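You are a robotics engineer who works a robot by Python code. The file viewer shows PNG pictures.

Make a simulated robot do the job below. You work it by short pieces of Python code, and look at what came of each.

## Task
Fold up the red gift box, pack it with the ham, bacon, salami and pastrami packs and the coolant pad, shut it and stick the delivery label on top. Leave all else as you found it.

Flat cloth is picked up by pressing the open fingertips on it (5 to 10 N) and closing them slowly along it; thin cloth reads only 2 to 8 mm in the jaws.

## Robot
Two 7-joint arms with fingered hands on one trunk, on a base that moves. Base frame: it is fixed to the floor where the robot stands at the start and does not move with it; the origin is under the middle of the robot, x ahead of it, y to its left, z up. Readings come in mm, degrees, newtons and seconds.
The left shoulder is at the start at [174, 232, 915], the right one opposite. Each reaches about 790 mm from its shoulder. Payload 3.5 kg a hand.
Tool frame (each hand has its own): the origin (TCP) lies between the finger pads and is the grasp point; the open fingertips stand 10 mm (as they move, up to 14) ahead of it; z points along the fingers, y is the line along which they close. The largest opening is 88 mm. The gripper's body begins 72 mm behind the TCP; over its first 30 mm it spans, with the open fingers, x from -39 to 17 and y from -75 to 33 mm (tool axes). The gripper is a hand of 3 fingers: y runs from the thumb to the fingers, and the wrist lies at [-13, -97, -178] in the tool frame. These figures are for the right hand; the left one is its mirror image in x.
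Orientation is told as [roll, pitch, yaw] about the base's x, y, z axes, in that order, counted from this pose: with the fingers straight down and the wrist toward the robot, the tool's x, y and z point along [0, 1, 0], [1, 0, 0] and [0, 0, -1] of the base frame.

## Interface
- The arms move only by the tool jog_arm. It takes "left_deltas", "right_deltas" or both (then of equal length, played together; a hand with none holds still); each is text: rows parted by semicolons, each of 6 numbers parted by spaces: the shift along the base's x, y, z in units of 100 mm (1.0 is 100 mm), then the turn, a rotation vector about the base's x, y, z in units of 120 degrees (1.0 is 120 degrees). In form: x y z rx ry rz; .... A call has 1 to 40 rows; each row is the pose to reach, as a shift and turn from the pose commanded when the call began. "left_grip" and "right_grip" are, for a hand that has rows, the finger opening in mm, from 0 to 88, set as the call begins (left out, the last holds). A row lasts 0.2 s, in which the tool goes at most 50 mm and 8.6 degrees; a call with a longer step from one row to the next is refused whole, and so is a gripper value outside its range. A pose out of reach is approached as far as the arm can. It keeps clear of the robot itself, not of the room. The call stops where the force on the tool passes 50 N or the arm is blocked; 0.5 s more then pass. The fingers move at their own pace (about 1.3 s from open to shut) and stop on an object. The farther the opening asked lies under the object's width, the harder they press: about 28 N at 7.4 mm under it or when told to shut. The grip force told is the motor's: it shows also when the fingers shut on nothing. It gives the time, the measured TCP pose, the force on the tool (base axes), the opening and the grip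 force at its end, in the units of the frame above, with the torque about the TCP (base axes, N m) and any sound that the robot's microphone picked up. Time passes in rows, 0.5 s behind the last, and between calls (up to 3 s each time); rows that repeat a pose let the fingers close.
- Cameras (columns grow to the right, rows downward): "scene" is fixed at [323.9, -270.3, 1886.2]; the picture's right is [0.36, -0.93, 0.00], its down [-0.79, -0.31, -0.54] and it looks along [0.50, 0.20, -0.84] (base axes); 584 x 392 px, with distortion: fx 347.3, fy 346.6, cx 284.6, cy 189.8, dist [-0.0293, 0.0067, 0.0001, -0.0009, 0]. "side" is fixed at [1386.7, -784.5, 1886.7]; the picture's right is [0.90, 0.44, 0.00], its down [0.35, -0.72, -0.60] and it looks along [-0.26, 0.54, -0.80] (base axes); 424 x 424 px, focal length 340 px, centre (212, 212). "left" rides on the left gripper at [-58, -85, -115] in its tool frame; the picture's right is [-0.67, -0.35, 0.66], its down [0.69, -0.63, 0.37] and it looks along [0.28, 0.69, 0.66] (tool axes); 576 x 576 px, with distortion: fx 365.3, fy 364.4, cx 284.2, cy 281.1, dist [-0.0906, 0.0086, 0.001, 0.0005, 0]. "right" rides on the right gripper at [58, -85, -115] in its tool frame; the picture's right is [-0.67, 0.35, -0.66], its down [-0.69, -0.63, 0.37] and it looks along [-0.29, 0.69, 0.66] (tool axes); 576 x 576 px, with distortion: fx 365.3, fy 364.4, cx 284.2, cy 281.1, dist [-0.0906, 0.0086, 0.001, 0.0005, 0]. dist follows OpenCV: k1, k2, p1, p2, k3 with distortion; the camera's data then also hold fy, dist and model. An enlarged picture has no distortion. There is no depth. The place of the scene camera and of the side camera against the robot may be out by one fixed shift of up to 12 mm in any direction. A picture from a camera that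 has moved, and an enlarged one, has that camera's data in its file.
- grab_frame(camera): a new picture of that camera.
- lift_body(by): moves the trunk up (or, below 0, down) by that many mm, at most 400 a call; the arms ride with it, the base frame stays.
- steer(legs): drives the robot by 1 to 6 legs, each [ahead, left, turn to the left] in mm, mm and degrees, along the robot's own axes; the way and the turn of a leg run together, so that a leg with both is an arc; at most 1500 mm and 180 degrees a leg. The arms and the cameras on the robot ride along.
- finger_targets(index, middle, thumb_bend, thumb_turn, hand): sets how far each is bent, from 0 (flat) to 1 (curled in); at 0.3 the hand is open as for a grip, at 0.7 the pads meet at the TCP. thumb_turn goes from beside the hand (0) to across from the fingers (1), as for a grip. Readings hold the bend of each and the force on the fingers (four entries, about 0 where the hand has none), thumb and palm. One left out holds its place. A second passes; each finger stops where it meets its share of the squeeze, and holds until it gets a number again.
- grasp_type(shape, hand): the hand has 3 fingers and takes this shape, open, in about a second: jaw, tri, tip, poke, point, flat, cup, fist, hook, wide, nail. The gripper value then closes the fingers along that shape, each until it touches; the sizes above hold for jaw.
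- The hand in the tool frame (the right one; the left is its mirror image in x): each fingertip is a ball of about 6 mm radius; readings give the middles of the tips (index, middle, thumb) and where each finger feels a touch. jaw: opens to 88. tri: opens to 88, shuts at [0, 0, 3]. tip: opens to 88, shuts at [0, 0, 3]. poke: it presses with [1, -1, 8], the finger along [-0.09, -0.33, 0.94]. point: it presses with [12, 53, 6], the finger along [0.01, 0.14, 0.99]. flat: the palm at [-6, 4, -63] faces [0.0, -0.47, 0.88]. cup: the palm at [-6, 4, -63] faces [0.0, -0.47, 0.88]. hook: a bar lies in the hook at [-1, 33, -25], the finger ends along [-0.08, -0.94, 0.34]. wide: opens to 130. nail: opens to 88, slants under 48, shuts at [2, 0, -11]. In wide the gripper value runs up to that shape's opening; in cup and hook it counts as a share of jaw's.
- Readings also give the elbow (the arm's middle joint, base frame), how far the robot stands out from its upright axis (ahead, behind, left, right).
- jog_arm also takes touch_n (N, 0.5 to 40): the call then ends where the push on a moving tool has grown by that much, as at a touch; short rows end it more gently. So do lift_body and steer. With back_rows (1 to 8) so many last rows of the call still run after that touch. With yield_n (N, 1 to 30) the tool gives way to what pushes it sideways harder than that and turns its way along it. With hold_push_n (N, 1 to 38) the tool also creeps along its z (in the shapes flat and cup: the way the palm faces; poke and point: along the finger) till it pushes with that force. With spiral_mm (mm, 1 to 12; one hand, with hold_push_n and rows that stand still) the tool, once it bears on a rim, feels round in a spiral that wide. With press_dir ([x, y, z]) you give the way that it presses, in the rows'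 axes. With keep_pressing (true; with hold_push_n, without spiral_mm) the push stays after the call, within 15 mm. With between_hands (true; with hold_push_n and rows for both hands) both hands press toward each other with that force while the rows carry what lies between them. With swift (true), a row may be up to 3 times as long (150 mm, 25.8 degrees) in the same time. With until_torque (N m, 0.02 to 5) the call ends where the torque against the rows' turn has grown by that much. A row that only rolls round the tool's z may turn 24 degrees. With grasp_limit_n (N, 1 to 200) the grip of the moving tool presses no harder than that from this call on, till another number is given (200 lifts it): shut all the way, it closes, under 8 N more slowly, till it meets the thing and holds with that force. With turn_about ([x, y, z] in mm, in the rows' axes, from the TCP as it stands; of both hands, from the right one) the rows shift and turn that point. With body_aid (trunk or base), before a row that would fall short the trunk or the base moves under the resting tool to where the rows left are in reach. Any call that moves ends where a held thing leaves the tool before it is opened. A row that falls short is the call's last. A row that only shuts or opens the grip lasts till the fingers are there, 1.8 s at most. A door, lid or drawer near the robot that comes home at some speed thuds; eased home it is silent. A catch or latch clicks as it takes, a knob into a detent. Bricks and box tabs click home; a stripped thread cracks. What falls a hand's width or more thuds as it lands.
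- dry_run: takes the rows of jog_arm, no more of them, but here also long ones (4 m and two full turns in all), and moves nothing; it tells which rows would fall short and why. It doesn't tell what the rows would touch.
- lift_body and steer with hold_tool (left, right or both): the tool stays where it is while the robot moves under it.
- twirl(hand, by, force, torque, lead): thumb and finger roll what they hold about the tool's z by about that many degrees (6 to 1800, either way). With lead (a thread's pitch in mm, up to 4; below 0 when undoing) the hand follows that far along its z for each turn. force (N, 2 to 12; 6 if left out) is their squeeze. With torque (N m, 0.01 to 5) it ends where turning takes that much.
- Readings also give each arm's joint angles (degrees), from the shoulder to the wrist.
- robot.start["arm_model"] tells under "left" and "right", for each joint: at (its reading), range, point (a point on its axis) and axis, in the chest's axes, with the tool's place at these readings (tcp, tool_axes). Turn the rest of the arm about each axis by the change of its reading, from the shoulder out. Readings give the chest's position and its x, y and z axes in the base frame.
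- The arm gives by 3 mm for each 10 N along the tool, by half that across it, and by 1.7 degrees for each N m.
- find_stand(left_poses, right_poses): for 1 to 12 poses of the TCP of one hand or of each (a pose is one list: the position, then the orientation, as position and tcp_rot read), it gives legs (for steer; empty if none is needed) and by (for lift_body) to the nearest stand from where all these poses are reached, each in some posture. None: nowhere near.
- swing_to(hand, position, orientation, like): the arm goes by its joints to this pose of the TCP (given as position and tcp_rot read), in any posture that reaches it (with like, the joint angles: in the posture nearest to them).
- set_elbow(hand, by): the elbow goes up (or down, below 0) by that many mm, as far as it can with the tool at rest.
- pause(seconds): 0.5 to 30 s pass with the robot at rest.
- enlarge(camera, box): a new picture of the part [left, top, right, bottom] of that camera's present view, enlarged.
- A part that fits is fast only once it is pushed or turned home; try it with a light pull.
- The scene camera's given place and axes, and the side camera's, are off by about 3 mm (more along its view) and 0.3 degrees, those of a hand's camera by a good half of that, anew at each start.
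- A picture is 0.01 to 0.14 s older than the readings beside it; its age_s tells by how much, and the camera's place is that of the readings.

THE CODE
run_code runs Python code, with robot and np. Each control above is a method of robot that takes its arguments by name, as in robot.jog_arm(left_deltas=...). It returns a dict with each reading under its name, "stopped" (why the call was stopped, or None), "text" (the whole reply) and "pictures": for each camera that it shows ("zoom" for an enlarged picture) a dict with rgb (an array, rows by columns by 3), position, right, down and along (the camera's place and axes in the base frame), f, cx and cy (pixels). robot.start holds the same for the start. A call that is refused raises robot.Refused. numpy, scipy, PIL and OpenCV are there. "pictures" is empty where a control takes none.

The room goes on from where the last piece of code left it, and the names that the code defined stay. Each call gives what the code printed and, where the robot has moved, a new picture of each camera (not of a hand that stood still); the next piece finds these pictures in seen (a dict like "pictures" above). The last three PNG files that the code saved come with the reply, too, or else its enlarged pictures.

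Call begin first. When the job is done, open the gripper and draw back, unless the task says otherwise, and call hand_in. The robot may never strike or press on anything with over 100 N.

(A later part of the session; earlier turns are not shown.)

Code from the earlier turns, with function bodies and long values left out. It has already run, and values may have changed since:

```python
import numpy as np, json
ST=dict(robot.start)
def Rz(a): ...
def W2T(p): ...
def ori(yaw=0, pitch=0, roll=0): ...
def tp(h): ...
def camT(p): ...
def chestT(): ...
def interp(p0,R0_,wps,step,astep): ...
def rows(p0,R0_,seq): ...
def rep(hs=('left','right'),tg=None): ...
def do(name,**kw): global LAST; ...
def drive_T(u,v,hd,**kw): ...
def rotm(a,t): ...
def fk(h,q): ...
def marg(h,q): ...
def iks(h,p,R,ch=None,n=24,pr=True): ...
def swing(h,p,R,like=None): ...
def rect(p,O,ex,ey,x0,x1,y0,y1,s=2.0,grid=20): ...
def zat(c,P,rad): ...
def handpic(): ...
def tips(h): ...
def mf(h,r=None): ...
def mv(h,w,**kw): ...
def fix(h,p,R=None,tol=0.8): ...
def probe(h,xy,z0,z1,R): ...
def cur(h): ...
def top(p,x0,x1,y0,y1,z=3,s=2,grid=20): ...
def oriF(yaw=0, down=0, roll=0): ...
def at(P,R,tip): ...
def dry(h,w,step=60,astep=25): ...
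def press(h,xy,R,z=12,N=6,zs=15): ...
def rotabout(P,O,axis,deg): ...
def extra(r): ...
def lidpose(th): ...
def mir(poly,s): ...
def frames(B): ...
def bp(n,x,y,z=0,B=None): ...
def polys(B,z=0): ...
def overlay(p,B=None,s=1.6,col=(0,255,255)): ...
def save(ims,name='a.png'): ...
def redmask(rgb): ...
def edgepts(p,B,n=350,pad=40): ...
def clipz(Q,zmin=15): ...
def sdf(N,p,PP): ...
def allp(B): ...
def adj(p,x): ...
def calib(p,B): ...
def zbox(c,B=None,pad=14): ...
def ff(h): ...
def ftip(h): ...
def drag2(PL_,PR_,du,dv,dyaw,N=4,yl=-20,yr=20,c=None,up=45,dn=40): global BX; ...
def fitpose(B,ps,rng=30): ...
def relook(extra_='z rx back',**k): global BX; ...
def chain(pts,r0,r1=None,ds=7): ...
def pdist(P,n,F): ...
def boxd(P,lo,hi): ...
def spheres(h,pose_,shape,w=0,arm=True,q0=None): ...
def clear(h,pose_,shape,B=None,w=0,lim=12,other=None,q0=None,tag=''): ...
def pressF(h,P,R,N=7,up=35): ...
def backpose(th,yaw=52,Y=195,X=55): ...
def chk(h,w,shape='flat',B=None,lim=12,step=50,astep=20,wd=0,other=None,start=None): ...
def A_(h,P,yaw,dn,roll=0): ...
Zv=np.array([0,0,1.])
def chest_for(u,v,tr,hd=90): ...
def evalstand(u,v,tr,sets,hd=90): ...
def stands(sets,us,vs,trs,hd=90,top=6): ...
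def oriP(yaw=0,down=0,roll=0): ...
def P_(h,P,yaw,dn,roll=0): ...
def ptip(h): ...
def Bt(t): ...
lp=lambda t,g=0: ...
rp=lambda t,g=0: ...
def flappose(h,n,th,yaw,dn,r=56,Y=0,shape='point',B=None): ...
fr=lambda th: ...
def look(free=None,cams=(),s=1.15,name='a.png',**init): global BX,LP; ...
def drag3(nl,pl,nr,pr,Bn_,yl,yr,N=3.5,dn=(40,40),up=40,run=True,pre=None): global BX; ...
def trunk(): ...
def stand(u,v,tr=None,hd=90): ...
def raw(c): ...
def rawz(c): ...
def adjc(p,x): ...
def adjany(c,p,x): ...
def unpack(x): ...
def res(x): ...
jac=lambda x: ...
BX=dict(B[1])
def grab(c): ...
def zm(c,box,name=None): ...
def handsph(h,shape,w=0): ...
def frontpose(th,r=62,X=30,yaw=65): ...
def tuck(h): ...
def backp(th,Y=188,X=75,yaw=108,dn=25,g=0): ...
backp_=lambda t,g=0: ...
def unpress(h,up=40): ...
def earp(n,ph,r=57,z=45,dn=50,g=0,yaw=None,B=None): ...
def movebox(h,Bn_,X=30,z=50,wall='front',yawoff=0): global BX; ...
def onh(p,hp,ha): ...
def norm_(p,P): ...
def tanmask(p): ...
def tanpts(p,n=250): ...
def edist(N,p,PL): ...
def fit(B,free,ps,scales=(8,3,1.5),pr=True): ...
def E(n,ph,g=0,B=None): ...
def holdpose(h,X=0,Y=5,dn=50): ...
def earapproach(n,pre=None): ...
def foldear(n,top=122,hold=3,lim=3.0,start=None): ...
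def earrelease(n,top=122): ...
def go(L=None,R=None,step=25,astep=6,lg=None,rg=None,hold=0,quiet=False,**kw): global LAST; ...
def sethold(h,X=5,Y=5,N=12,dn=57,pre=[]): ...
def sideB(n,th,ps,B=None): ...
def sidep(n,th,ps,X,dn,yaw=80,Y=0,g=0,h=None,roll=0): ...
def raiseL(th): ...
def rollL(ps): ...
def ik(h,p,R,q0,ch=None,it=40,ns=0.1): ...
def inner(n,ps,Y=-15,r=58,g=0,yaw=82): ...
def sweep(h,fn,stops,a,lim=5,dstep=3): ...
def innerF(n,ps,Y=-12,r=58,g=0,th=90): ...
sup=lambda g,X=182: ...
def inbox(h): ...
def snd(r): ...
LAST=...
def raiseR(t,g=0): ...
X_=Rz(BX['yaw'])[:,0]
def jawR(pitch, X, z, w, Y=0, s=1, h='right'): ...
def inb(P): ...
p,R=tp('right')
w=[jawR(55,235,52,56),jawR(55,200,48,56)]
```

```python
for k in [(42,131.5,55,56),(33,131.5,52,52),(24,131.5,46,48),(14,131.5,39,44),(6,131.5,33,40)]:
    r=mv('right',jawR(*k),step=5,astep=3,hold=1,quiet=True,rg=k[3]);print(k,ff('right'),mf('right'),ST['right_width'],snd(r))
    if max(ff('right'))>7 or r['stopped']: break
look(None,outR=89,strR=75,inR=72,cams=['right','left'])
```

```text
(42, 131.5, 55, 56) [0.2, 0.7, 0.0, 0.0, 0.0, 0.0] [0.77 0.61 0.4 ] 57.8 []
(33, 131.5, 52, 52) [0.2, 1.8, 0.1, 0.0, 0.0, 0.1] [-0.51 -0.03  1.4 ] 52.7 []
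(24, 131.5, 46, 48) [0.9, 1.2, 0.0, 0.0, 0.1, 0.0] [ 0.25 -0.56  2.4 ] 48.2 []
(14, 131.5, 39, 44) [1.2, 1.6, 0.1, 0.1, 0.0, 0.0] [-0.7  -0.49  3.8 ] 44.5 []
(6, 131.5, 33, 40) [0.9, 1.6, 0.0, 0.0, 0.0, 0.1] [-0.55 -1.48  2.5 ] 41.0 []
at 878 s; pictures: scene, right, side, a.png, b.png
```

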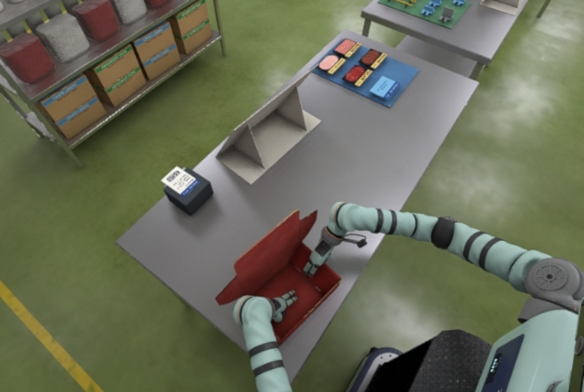

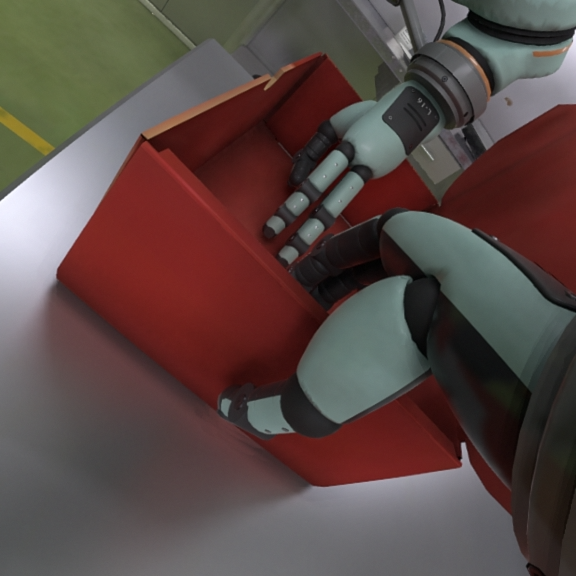

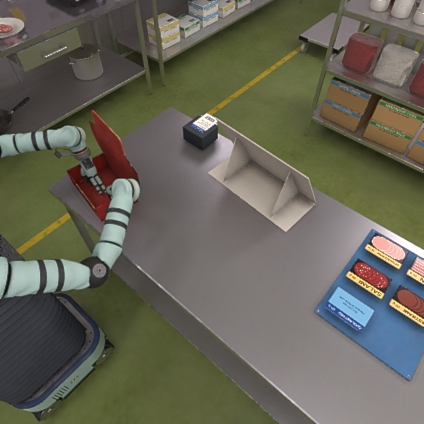

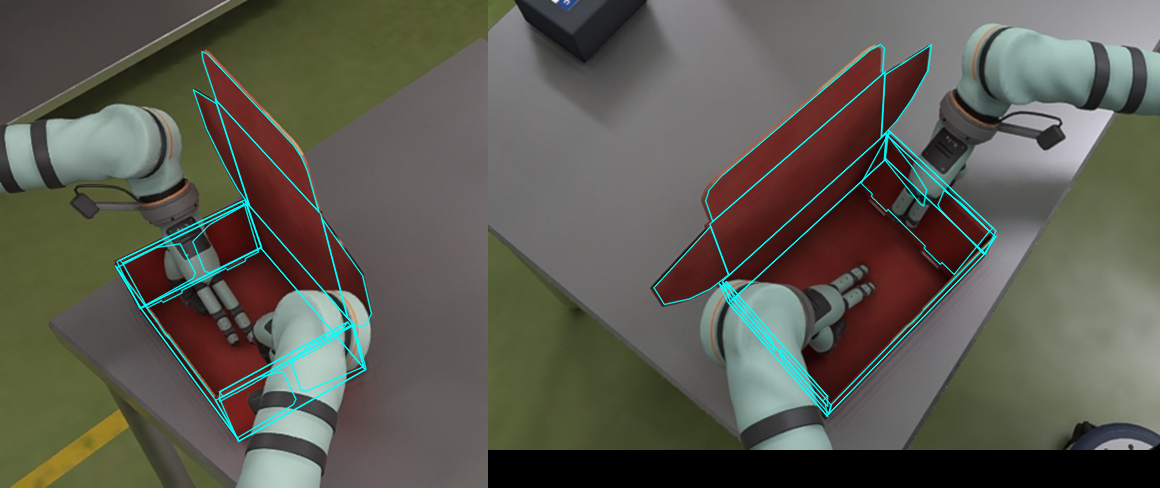

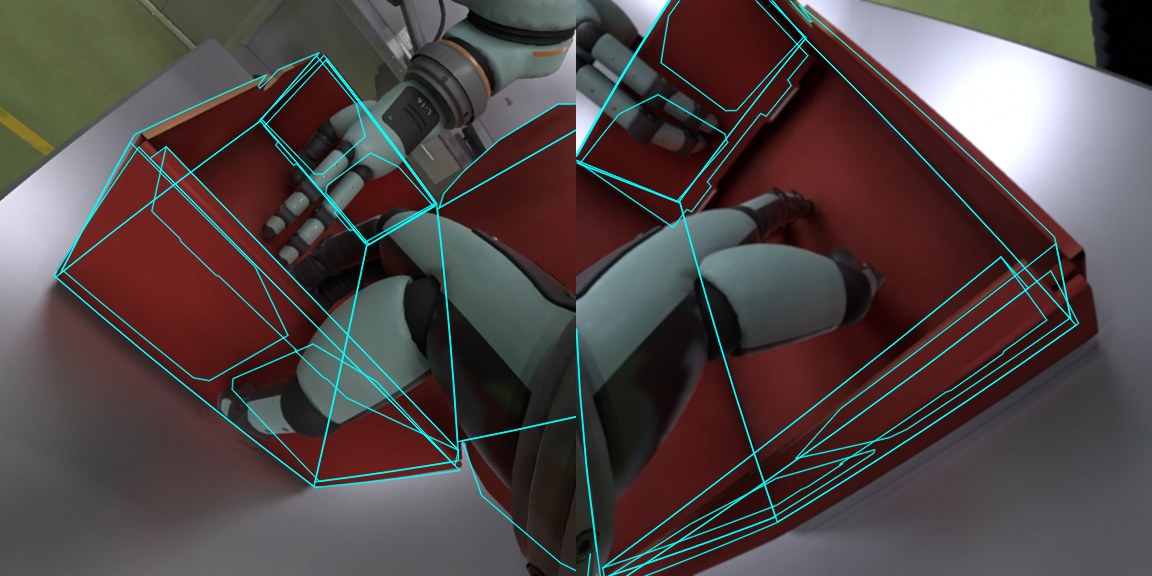

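```python
for k in [(5,131,31,32),(4,131,29,24),(3,130.5,27,17),(2,130,26,11)]:
    r=mv('right',jawR(*k),step=2.5,astep=3,hold=2,quiet=True,rg=k[3]);print(k,ff('right'),mf('right'),ST['right_width'],ST['right_grip_force'],snd(r))
    if r['stopped']: break
r=mv('right',(None,None),rg=0,hold=8,grasp_limit_n=24);print(snd(r))
look(None,outR=90,strR=90,inR=90,cams=['right','left'])
save([zat('left',bp('base',116,42,2),40)['rgb'],zat('left',bp('base',116,-42,2),40)['rgb']],'c.png')
```

```text
(5, 131, 31, 32) [2.0, 0.7, 0.0, 0.1, 4.1, 0.1] [-0.24 -0.64  0.42] 28.1 3.6 []
(4, 131, 29, 24) [4.2, 2.5, 0.0, 0.1, 4.6, 0.1] [-0.97  0.74  3.02] 24.7 4.8 []
(3, 130.5, 27, 17) [11.9, 7.5, 0.1, 0.0, 14.4, 0.0] [-3.2   0.54  6.94] 20.7 14.4 []
(2, 130, 26, 11) [18.3, 12.0, 0.1, 0.0, 22.3, 0.1] [-5.66  1.86 10.03] 19.9 27.8 []
R [319.8 122.   34.1] err 0.2/0.1 F [-6.4  1.5  9.9] w 20.1 g 24.4 ff [17.6, 10.4, 0.0, 0.0, 20.2, 0.0] el [ 561. -134.  181.] q [50, 31, -32, 77, 102, -86, -23]
[]
at 885 s; pictures: scene, right, side, a.png, b.png, c.png
```

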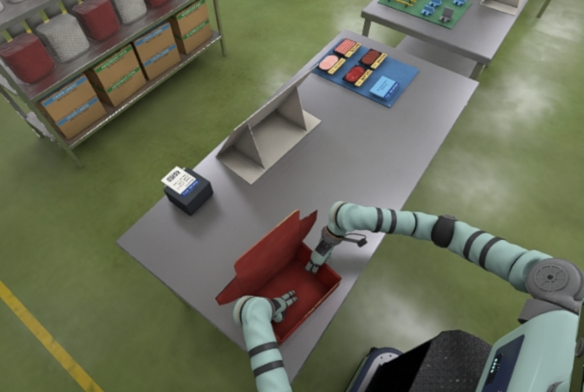

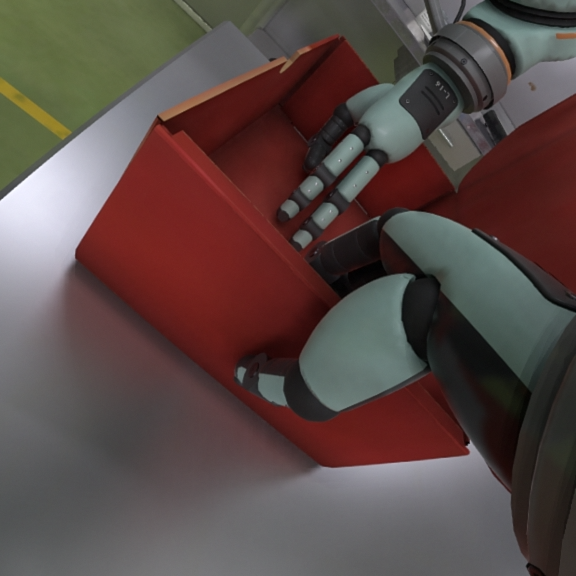

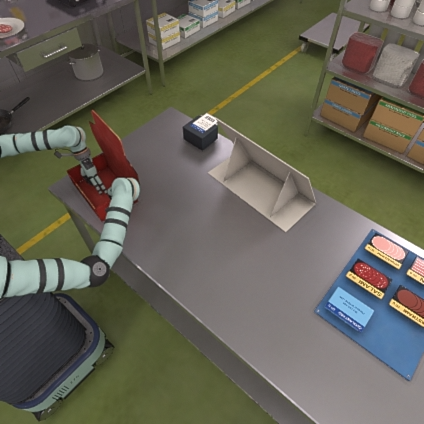

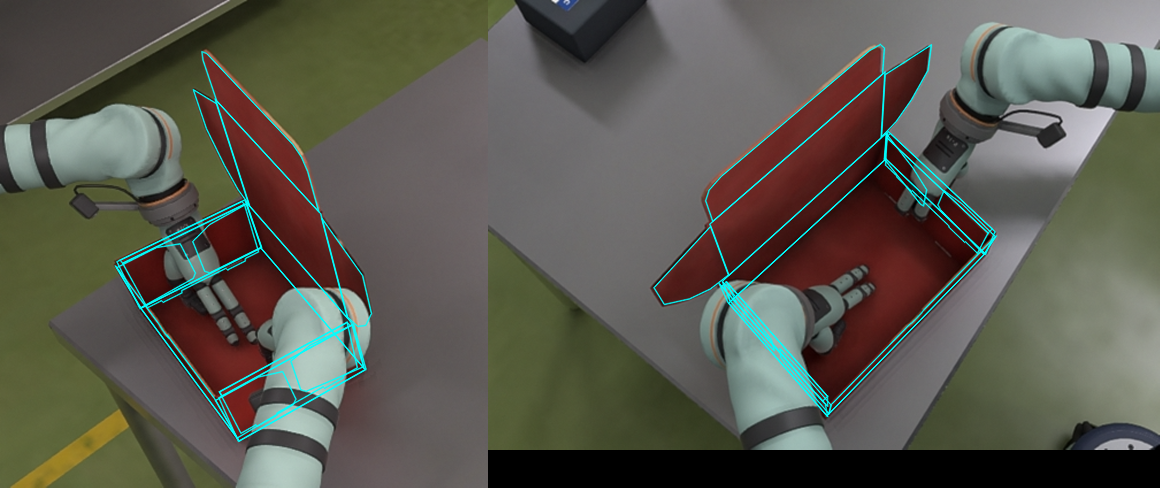

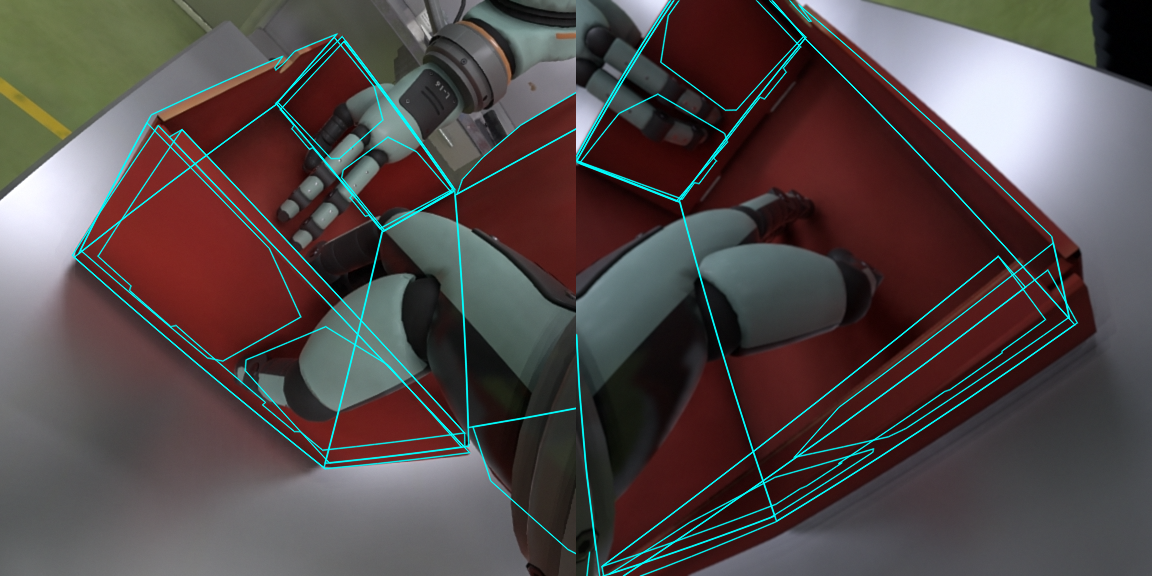

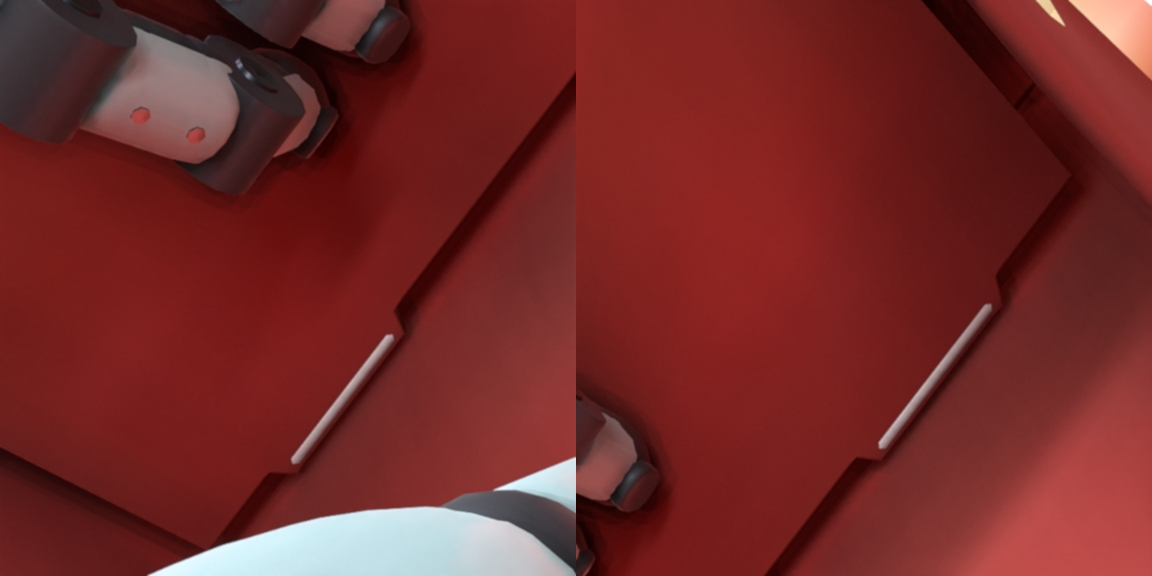

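```python
print([l for l in LAST['text'].split('\n') if 'touch' in l or 'bend' in l])
for i in range(5):
    r=mv('right',(cur('right')[0]+Zv*1.2+X_*0.5,None),hold=2,quiet=True);print(ff('right'),mf('right'),ST['right_width'],ST['right_grip_force'],snd(r),inb(tp('right')[0]).round(1))
    if mf('right')[2]<-1 or ST['right_width']<12: break
print([l for l in LAST['text'].split('\n') if 'touch' in l or 'bend' in l])
```

```text
['left_bend: [0.0, 0.0, 1.0, 0.62]', 'left_touch: [-, [9.1, 93.0, -16.8], -]', 'right_bend: [0.6, 0.6, 0.62, 1.0]', 'right_touch: [[5.5, 14.4, 4.4], [-9.7, 14.8, 3.6], [-0.2, -9.1, 2.5]]']
[17.6, 10.1, 0.1, 0.0, 18.6, 0.0] [-7.03  3.25  8.01] 19.7 24.2 [] [112.   -0.5  33.2]
[17.3, 9.7, 0.1, 0.0, 17.3, 0.1] [-7.46  3.88  5.63] 19.7 24.2 [] [112.3  -0.6  33.4]
[15.5, 9.3, 0.0, 0.0, 16.2, 0.0] [-6.62  3.65  3.79] 19.6 24.3 [] [115.4  -0.9  34.2]
[15.2, 9.1, 0.0, 0.2, 15.7, 0.0] [-7.19  3.61  2.18] 19.1 23.8 [] [116.   -1.   34.3]
[14.5, 7.7, 0.0, 0.0, 15.0, 0.0] [-6.77  2.09 -0.06] 18.7 23.7 [] [114.7  -1.6  34.5]
['left_bend: [0.0, 0.0, 1.0, 0.63]', 'left_touch: [-, [8.7, 93.0, -17.5], -]', 'right_bend: [0.62, 0.62, 0.63, 1.0]', 'right_touch: [[3.1, 13.1, 2.9], [-8.8, 12.5, 1.5], [-0.2, -6.9, 1.0]]']
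at 889 s; pictures: scene, side
```

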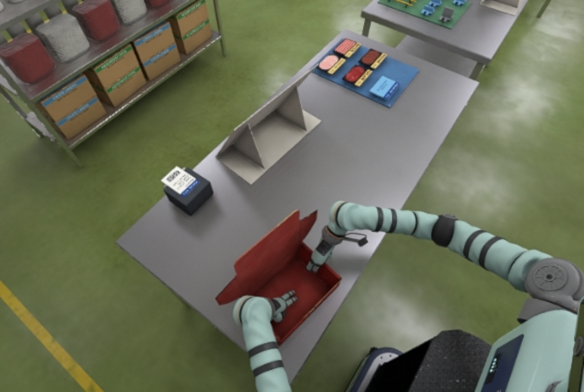

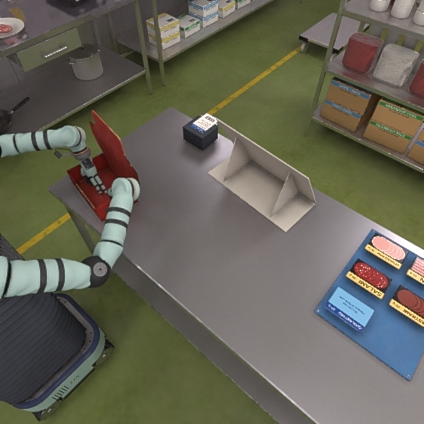

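```python
Yb=Rz(BX['yaw'])[:,1]
def tilt(h,deg,dx=0,dz=0,s=1):
    p,R=cur(h);c=p+R@np.array([0,-(ST[h+'_width']/2),2.]);Q=rotm(Yb*s,np.radians(deg))
    return (c+Q@(p-c)+X_*dx+Zv*dz,Q@R)
p0,R0_=cur('right');x=tilt('right',5);print(inb(p0+R0_@[0,15,3]),inb(x[0]+x[1]@[0,15,3]))
for i in range(5):
    r=mv('right',tilt('right',2.5,dx=-0.3),hold=2,quiet=True);print(ff('right'),mf('right'),ST['right_width'],ST['right_grip_force'],snd(r),inb(tp('right')[0]).round(1))
    if ST['right_width']<11.5: break
save([zat('left',bp('base',116,42,2),40)['rgb'],zat('left',bp('base',116,-42,2),40)['rgb']],'c.png')
```

```text
[100.85977375  -0.14542048  37.90992714] [100.965421    -0.14542048  40.03334241]
[12.8, 6.9, 0.1, 0.1, 14.0, 0.1] [-5.63  1.64  0.5 ] 17.8 24.0 [] [117.2  -0.8  33.9]
[11.3, 6.1, 0.0, 0.0, 13.3, 0.1] [-4.46  2.22 -0.3 ] 16.7 23.7 [] [1.184e+02 1.000e-01 3.410e+01]
[12.6, 7.0, 0.0, 0.0, 17.3, 0.0] [-1.86 -0.22 -0.08] 9.5 24.1 [] [120.    0.6  34.2]
at 893 s; pictures: scene, right, side, c.png
```

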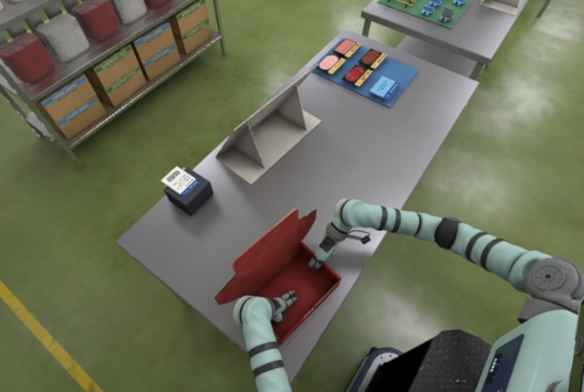

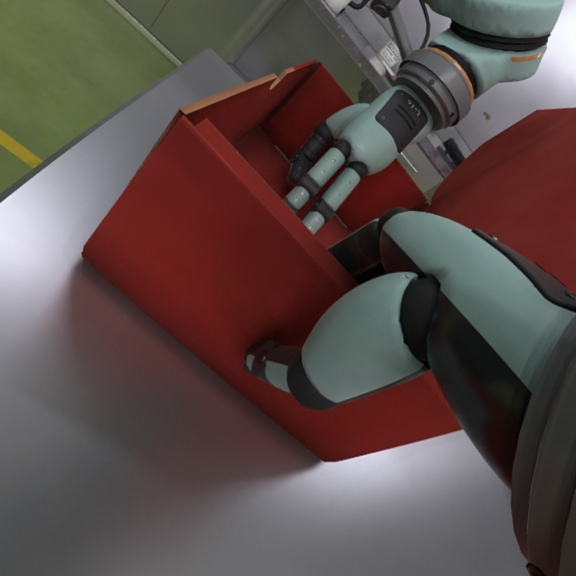

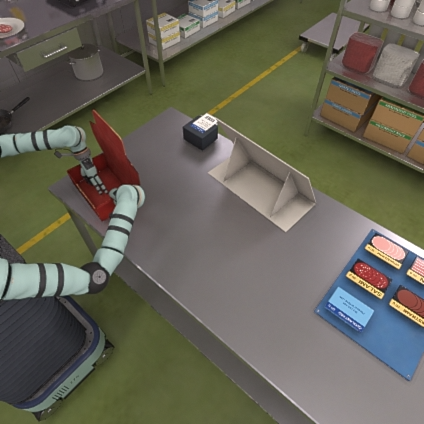

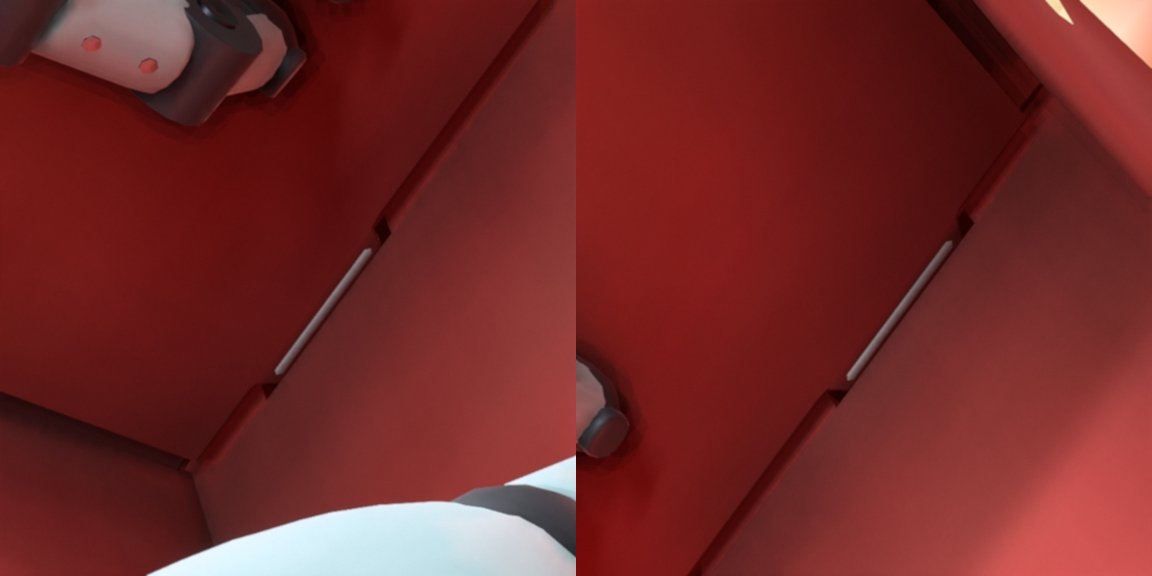

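```python
print(extra(LAST))
for i in range(3):
    r=mv('right',tilt('right',-3,dz=-0.3),hold=2,quiet=True);print(ff('right'),mf('right'),ST['right_width'],snd(r))
r=mv('right',(None,None),rg=16,hold=5,quiet=True);print(ff('right'),ST['right_width'],snd(r))
r=mv('right',(None,None),rg=40,hold=8,quiet=True);print(ff('right'),ST['right_width'],snd(r))
save([zat('left',bp('base',116,42,2),40)['rgb'],zat('left',bp('base',116,-42,2),40)['rgb']],'c.png')
```

```text
[]
[11.7, 8.2, 0.1, 0.0, 17.2, 0.1] [-2.79  2.41 -0.1 ] 8.4 []
[12.9, 7.6, 0.0, 0.1, 18.1, 0.1] [-2.8  -1.77 -0.09] 8.5 []
[13.1, 7.8, 0.0, 0.1, 18.4, 0.1] [-2.75 -2.74  1.51] 8.5 []
R [326.3 121.9  34. ] err 1.9/0.2 F [-0.9 -0.1  0. ] w 15.1 g 0.0 ff [0.0, 0.9, 0.0, 0.0, 0.0, 0.0] el [ 569. -136.  182.] q [51, 32, -33, 77, 101, -87, -21]
   ! None ['heard: click, click']
[0.0, 0.9, 0.0, 0.0, 0.0, 0.0] 15.1 ['heard: click, click']
[0.0, 0.1, 0.1, 0.0, 0.0, 0.1] 39.4 []
at 901 s; pictures: scene, right, side, c.png
```

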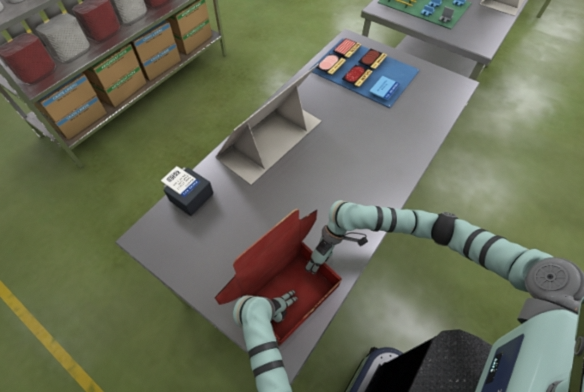

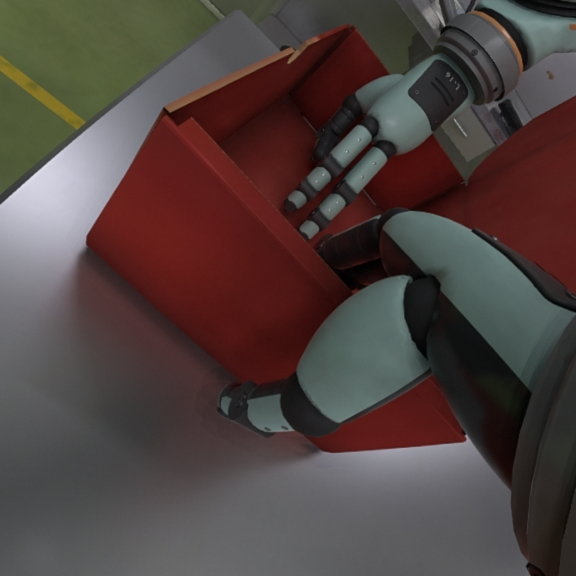

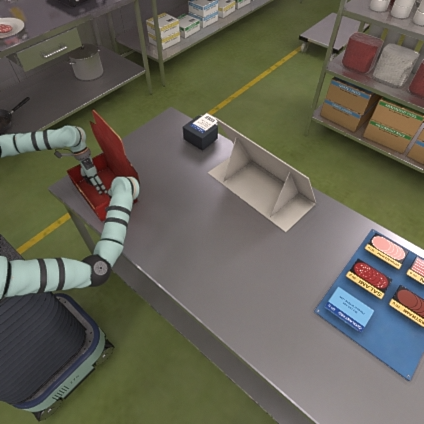

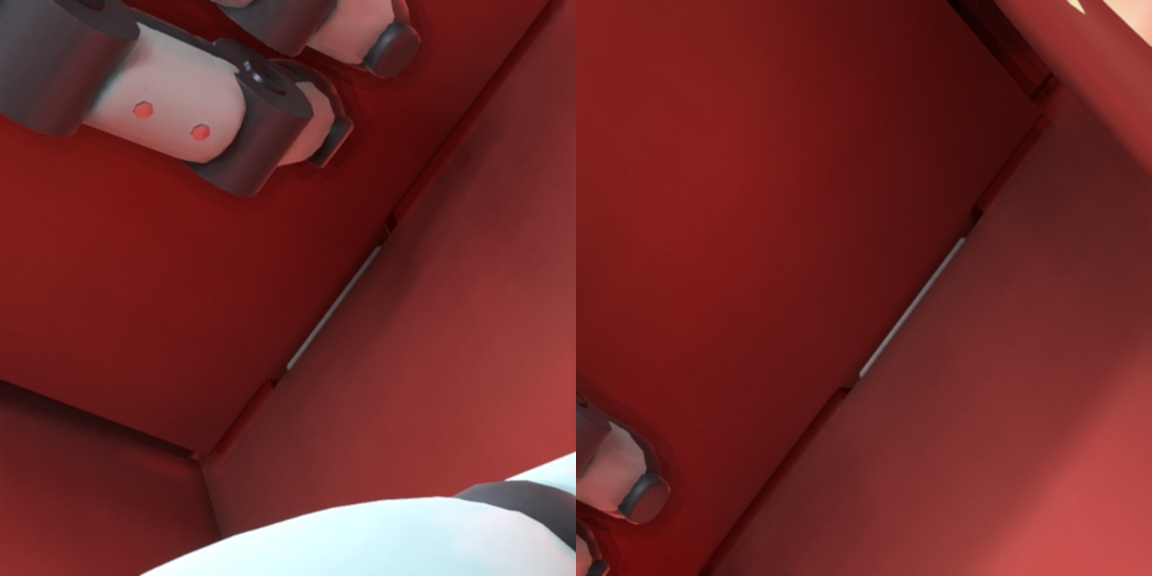

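```python
p,R=cur('right');mv('right',[(p+Zv*70,None)],step=12,quiet=True)
unpress('left',30)
p,R=tp('left');mv('left',[(p+[-15,-5,60],None),(p+[-60,-30,150],None)],step=20,quiet=True)
p,R=cur('right');mv('right',[(p+Zv*40,None)],step=15)
BX.update(outR=90,strR=90,inR=90,feR=90,beR=90)
look('u v yaw back',cams=[])
save([zat('right',bp('base',-116,42,2),36)['rgb'],zat('right',bp('base',-116,-42,2),36)['rgb']],'c.png')
```

```text
R [325.9 121.4 145.5] err 1.1/0.1 F [-1.  -0.5 -0.5] w 39.4 g 0.1 ff [0.0, 0.0, 0.0, 0.0, 0.1, 0.0] el [ 590. -110.  238.] q [61, 39, -33, 85, 113, -96, -7]
fit {'u': 192.4, 'v': 146.2, 'yaw': 349.1, 'back': 89.0} med 1.11
at 908 s; pictures: scene, right, left, side, a.png, c.png
```

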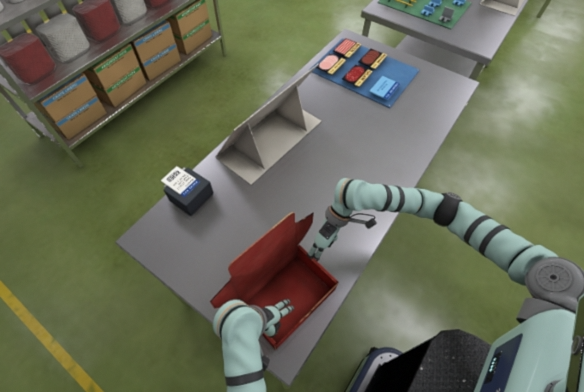

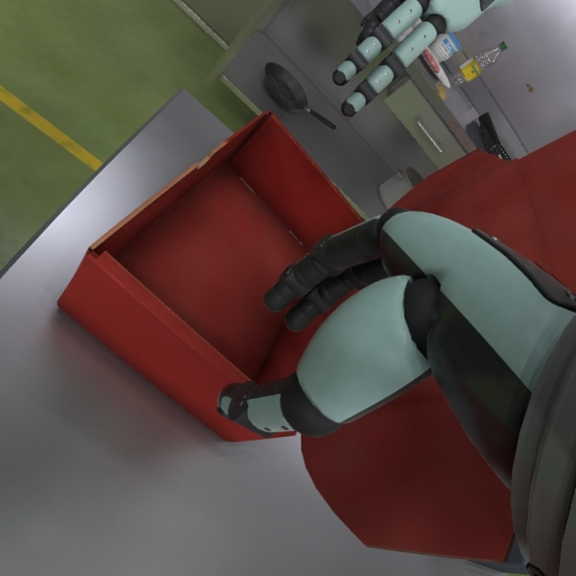

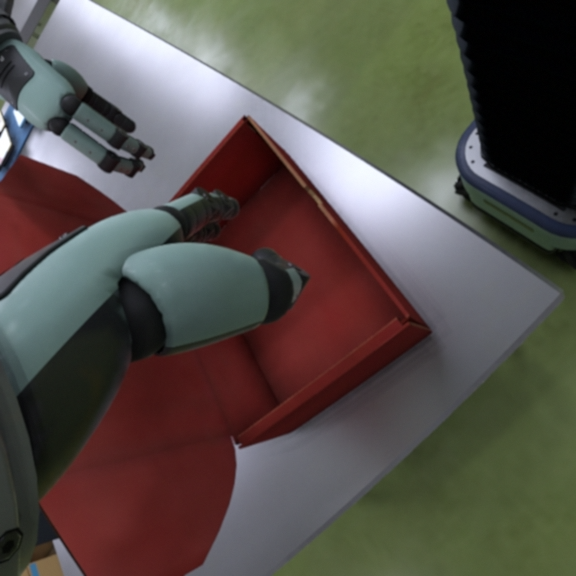

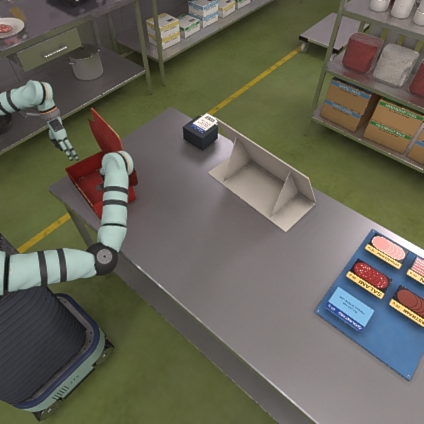

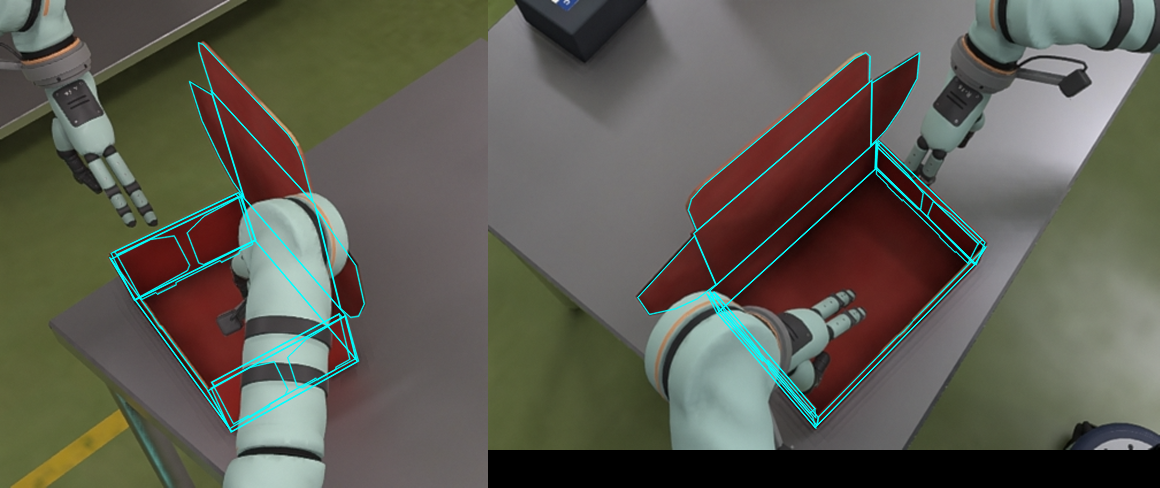

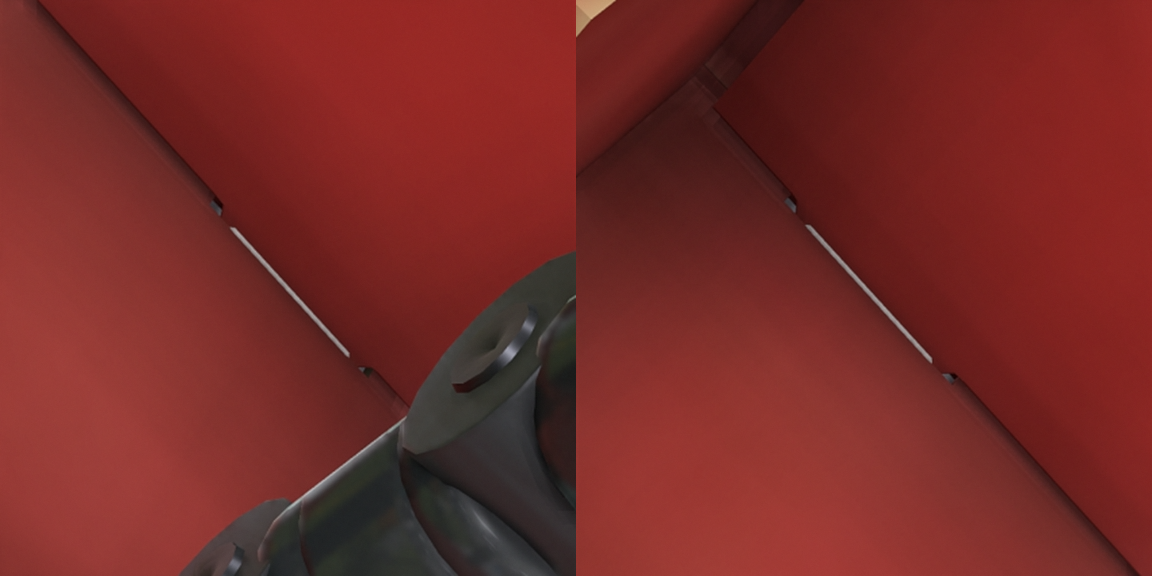

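```python
p,R=cur('right');mv('right',[(p+[70,-50,70],None)],step=25,quiet=True)
p,R=cur('left');mv('left',[(p+[-40,-10,30],None)],step=25,quiet=True)
do('grasp_type',shape='jaw',hand='left');do('pause',seconds=2.0)
RL=ori(-90+BX['yaw']-360,2);g=lambda z:(bp('base',-119,0,z-1.5),RL)
w=[g(130),g(36)]
mv('left',(None,None),lg=36,hold=4,quiet=True);print(ST['left_bend'],ST['left_fingertips'])
if chk('left',w,'jaw',wd=36)>1 and dry('left',w):
    mv('left',w[0],quiet=True);mv('left',w[1],step=10,hold=1)
    r=mv('left',(None,None),lg=0,hold=8,grasp_limit_n=20);print(snd(r))
    r=mv('left',(None,None),lg=16,hold=5);print(snd(r))
    r=mv('left',(None,None),lg=36,hold=5,grasp_limit_n=200);print(snd(r))
    mv('left',g(130),step=12)
look('u v yaw back')
save([zat('right',bp('base',-116,42,2),36)['rgb'],zat('right',bp('base',-116,-42,2),36)['rgb']],'c.png')
```

```text
[0.54, 0.54, 0.53, 1.0] [[-5.2, 23.9, 3.8], [9.1, 24.4, 3.2], [-0.4, -25.1, 1.8]]
chk left n 5 ik 0 marg 28 q6 -111..-104 thumb-outL 12@3; thumb-strL 12@3
dry left 4 every row is in reach
L [ 76.3 167.7  35. ] err 1.6/0.5 F [ 0.9  0.2 -0.1] w 36.1 g 0.0 ff [0.1, 0.0, 0.0, 0.0, 0.1, 0.0] el [-86. -79. 240.] q [67, 29, -40, 42, 125, -101, -55]
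L [ 75.6 167.2  34.8] err 1.5/0.3 F [-0.  -0.3  0.9] w 3.6 g 20.0 ff [11.8, 7.5, 0.0, 0.0, 19.4, 0.0] el [-86. -79. 240.] q [67, 29, -40, 42, 125, -101, -55]
   ! None ['heard: click, click']
['heard: click, click']
L [ 75.6 167.3  34.9] err 0.8/0.2 F [-1.   0.   0.9] w 17.0 g 0.1 ff [0.1, 0.0, 0.0, 0.1, 0.0, 0.1] el [-88. -81. 240.] q [67, 29, -40, 42, 125, -101, -55]
[]
L [ 75.7 167.3  34.9] err 0.5/0.1 F [-0.8 -0.5  0.9] w 35.7 g 0.1 ff [0.1, 0.0, 0.1, 0.0, 0.2, 0.0] el [-88. -81. 240.] q [67, 29, -40, 42, 125, -101, -55]
[]
L [ 76.8 171.2 130.9] err 2.9/0.2 F [ 0.5 -0.6  0.1] w 35.7 g 0.1 ff [0.0, 0.0, 0.0, 0.0, 0.0, 0.0] el [-111.  -74.  280.] q [72, 35, -39, 52, 133, -109, -41]
fit {'u': 193.3, 'v': 148.8, 'yaw': 349.8, 'back': 89.0} med 1.06
at 929 s; pictures: scene, right, left, side, a.png, c.png
```

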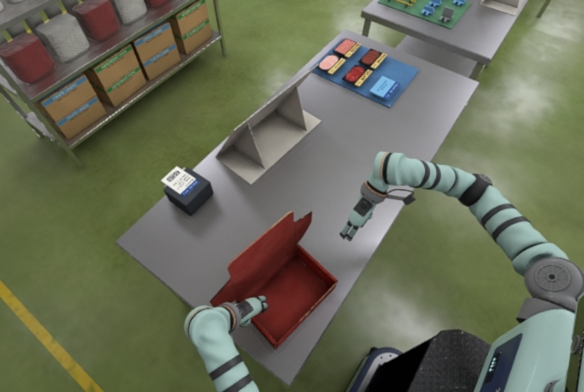

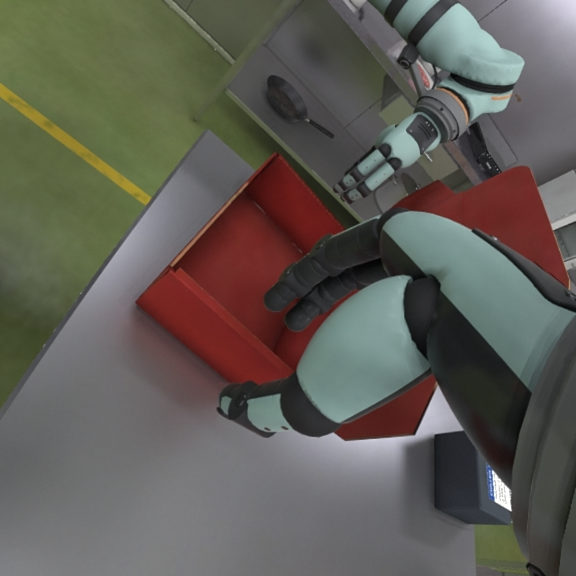

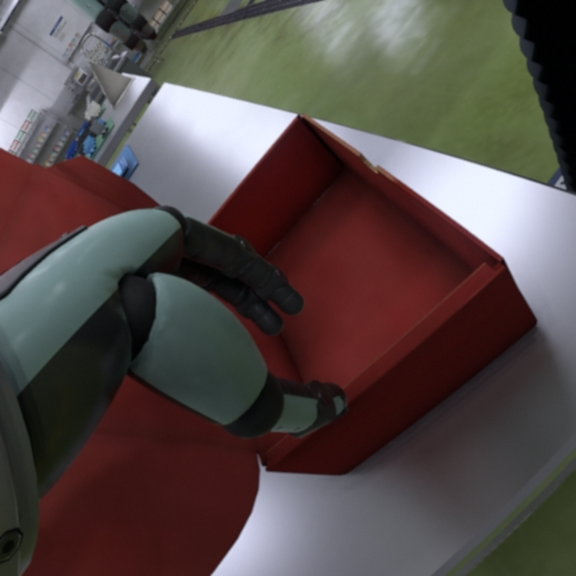

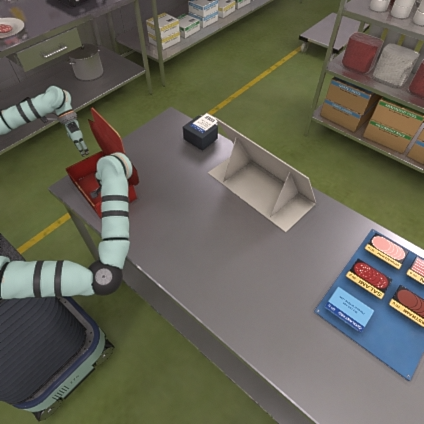

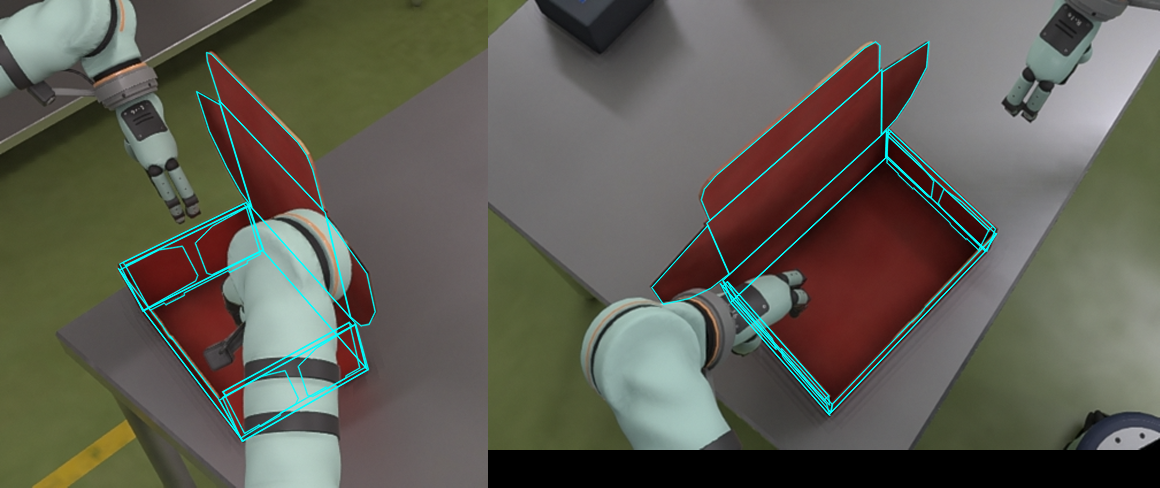

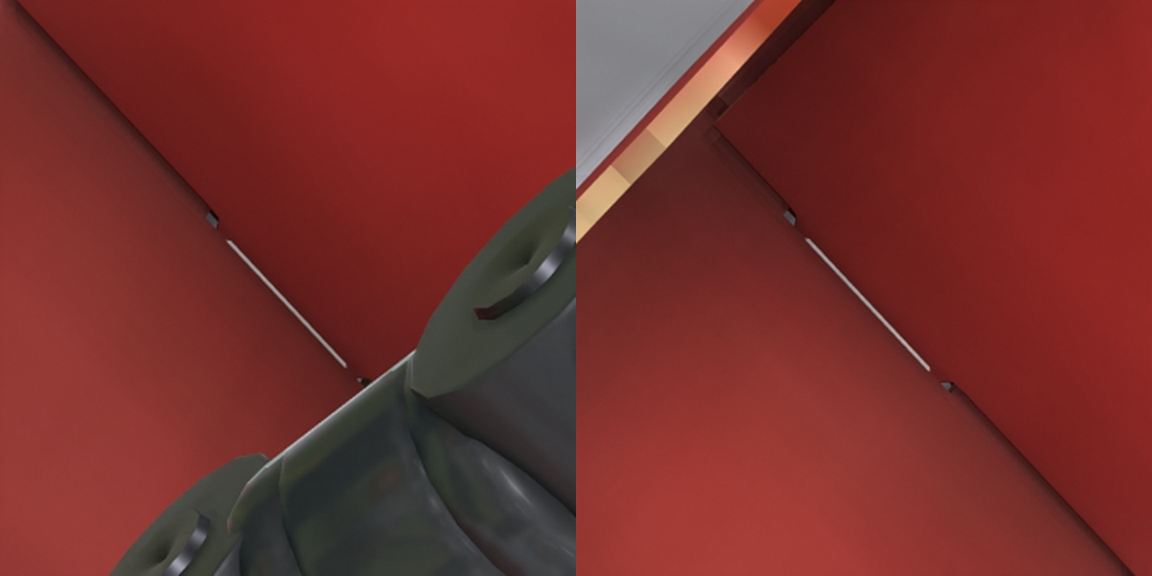

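```python
p,R=cur('left');mv('left',[(p+[-50,-40,50],None)],step=25,quiet=True)
RR=ori(90+BX['yaw']-360,2);g=lambda z:(bp('base',119,0,z-1.5),RR)
w=[g(130),g(36)]
if chk('right',w,'jaw',wd=36)>1 and dry('right',w):
    mv('right',w[0],quiet=True,rg=36);mv('right',w[1],step=10,hold=1)
    r=mv('right',(None,None),rg=0,hold=8,grasp_limit_n=20);print(snd(r))
    r=mv('right',(None,None),rg=16,hold=5);print(snd(r))
    r=mv('right',(None,None),rg=36,hold=5,grasp_limit_n=200);print(snd(r))
    mv('right',[g(130),(g(180)[0]+[50,-40,0],None)],step=12)
look('u v yaw back')
save([zat('left',bp('base',116,42,2),36)['rgb'],zat('left',bp('base',116,-42,2),36)['rgb']],'c.png')
```

```text
chk right n 5 ik 0 marg 42 q6 -99..-86 
dry right 5 every row is in reach
R [312.1 128.3  36.1] err 1.8/0.2 F [ 1.1 -0.1  0.2] w 35.9 g 0.0 ff [0.0, 0.0, 0.0, 0.1, 0.0, 0.0] el [ 561. -129.  185.] q [52, 30, -32, 76, 101, -86, -23]
R [311.7 128.1  36.3] err 0.8/0.1 F [ 0.  -0.2 -0.6] w 6.0 g 20.0 ff [10.0, 8.1, 0.0, 0.0, 18.0, 0.0] el [ 559. -130.  179.] q [52, 30, -32, 76, 101, -86, -22]
[]
R [311.7 128.2  36.4] err 0.6/0.0 F [-0.5 -0.6  0.8] w 14.2 g 0.1 ff [0.0, 0.0, 0.0, 0.0, 0.1, 0.1] el [ 559. -130.  179.] q [52, 30, -32, 76, 101, -86, -22]
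[]
R [311.7 128.2  36.4] err 0.4/0.0 F [-0.3 -1.2 -0.4] w 33.8 g 0.0 ff [0.0, 0.0, 0.0, 0.1, 0.0, 0.0] el [ 559. -130.  179.] q [52, 30, -32, 76, 101, -86, -22]
[]
R [361.2  85.2 180.2] err 2.6/0.3 F [-0.4  0.2  0.4] w 33.9 g 0.1 ff [0.0, 0.1, 0.1, 0.0, 0.1, 0.0] el [ 627. -132.  245.] q [57, 47, -28, 96, 120, -98, -3]
fit {'u': 196.7, 'v': 151.6, 'yaw': 348.3, 'back': 89.0} med 0.98
at 945 s; pictures: scene, right, left, side, a.png, c.png
```

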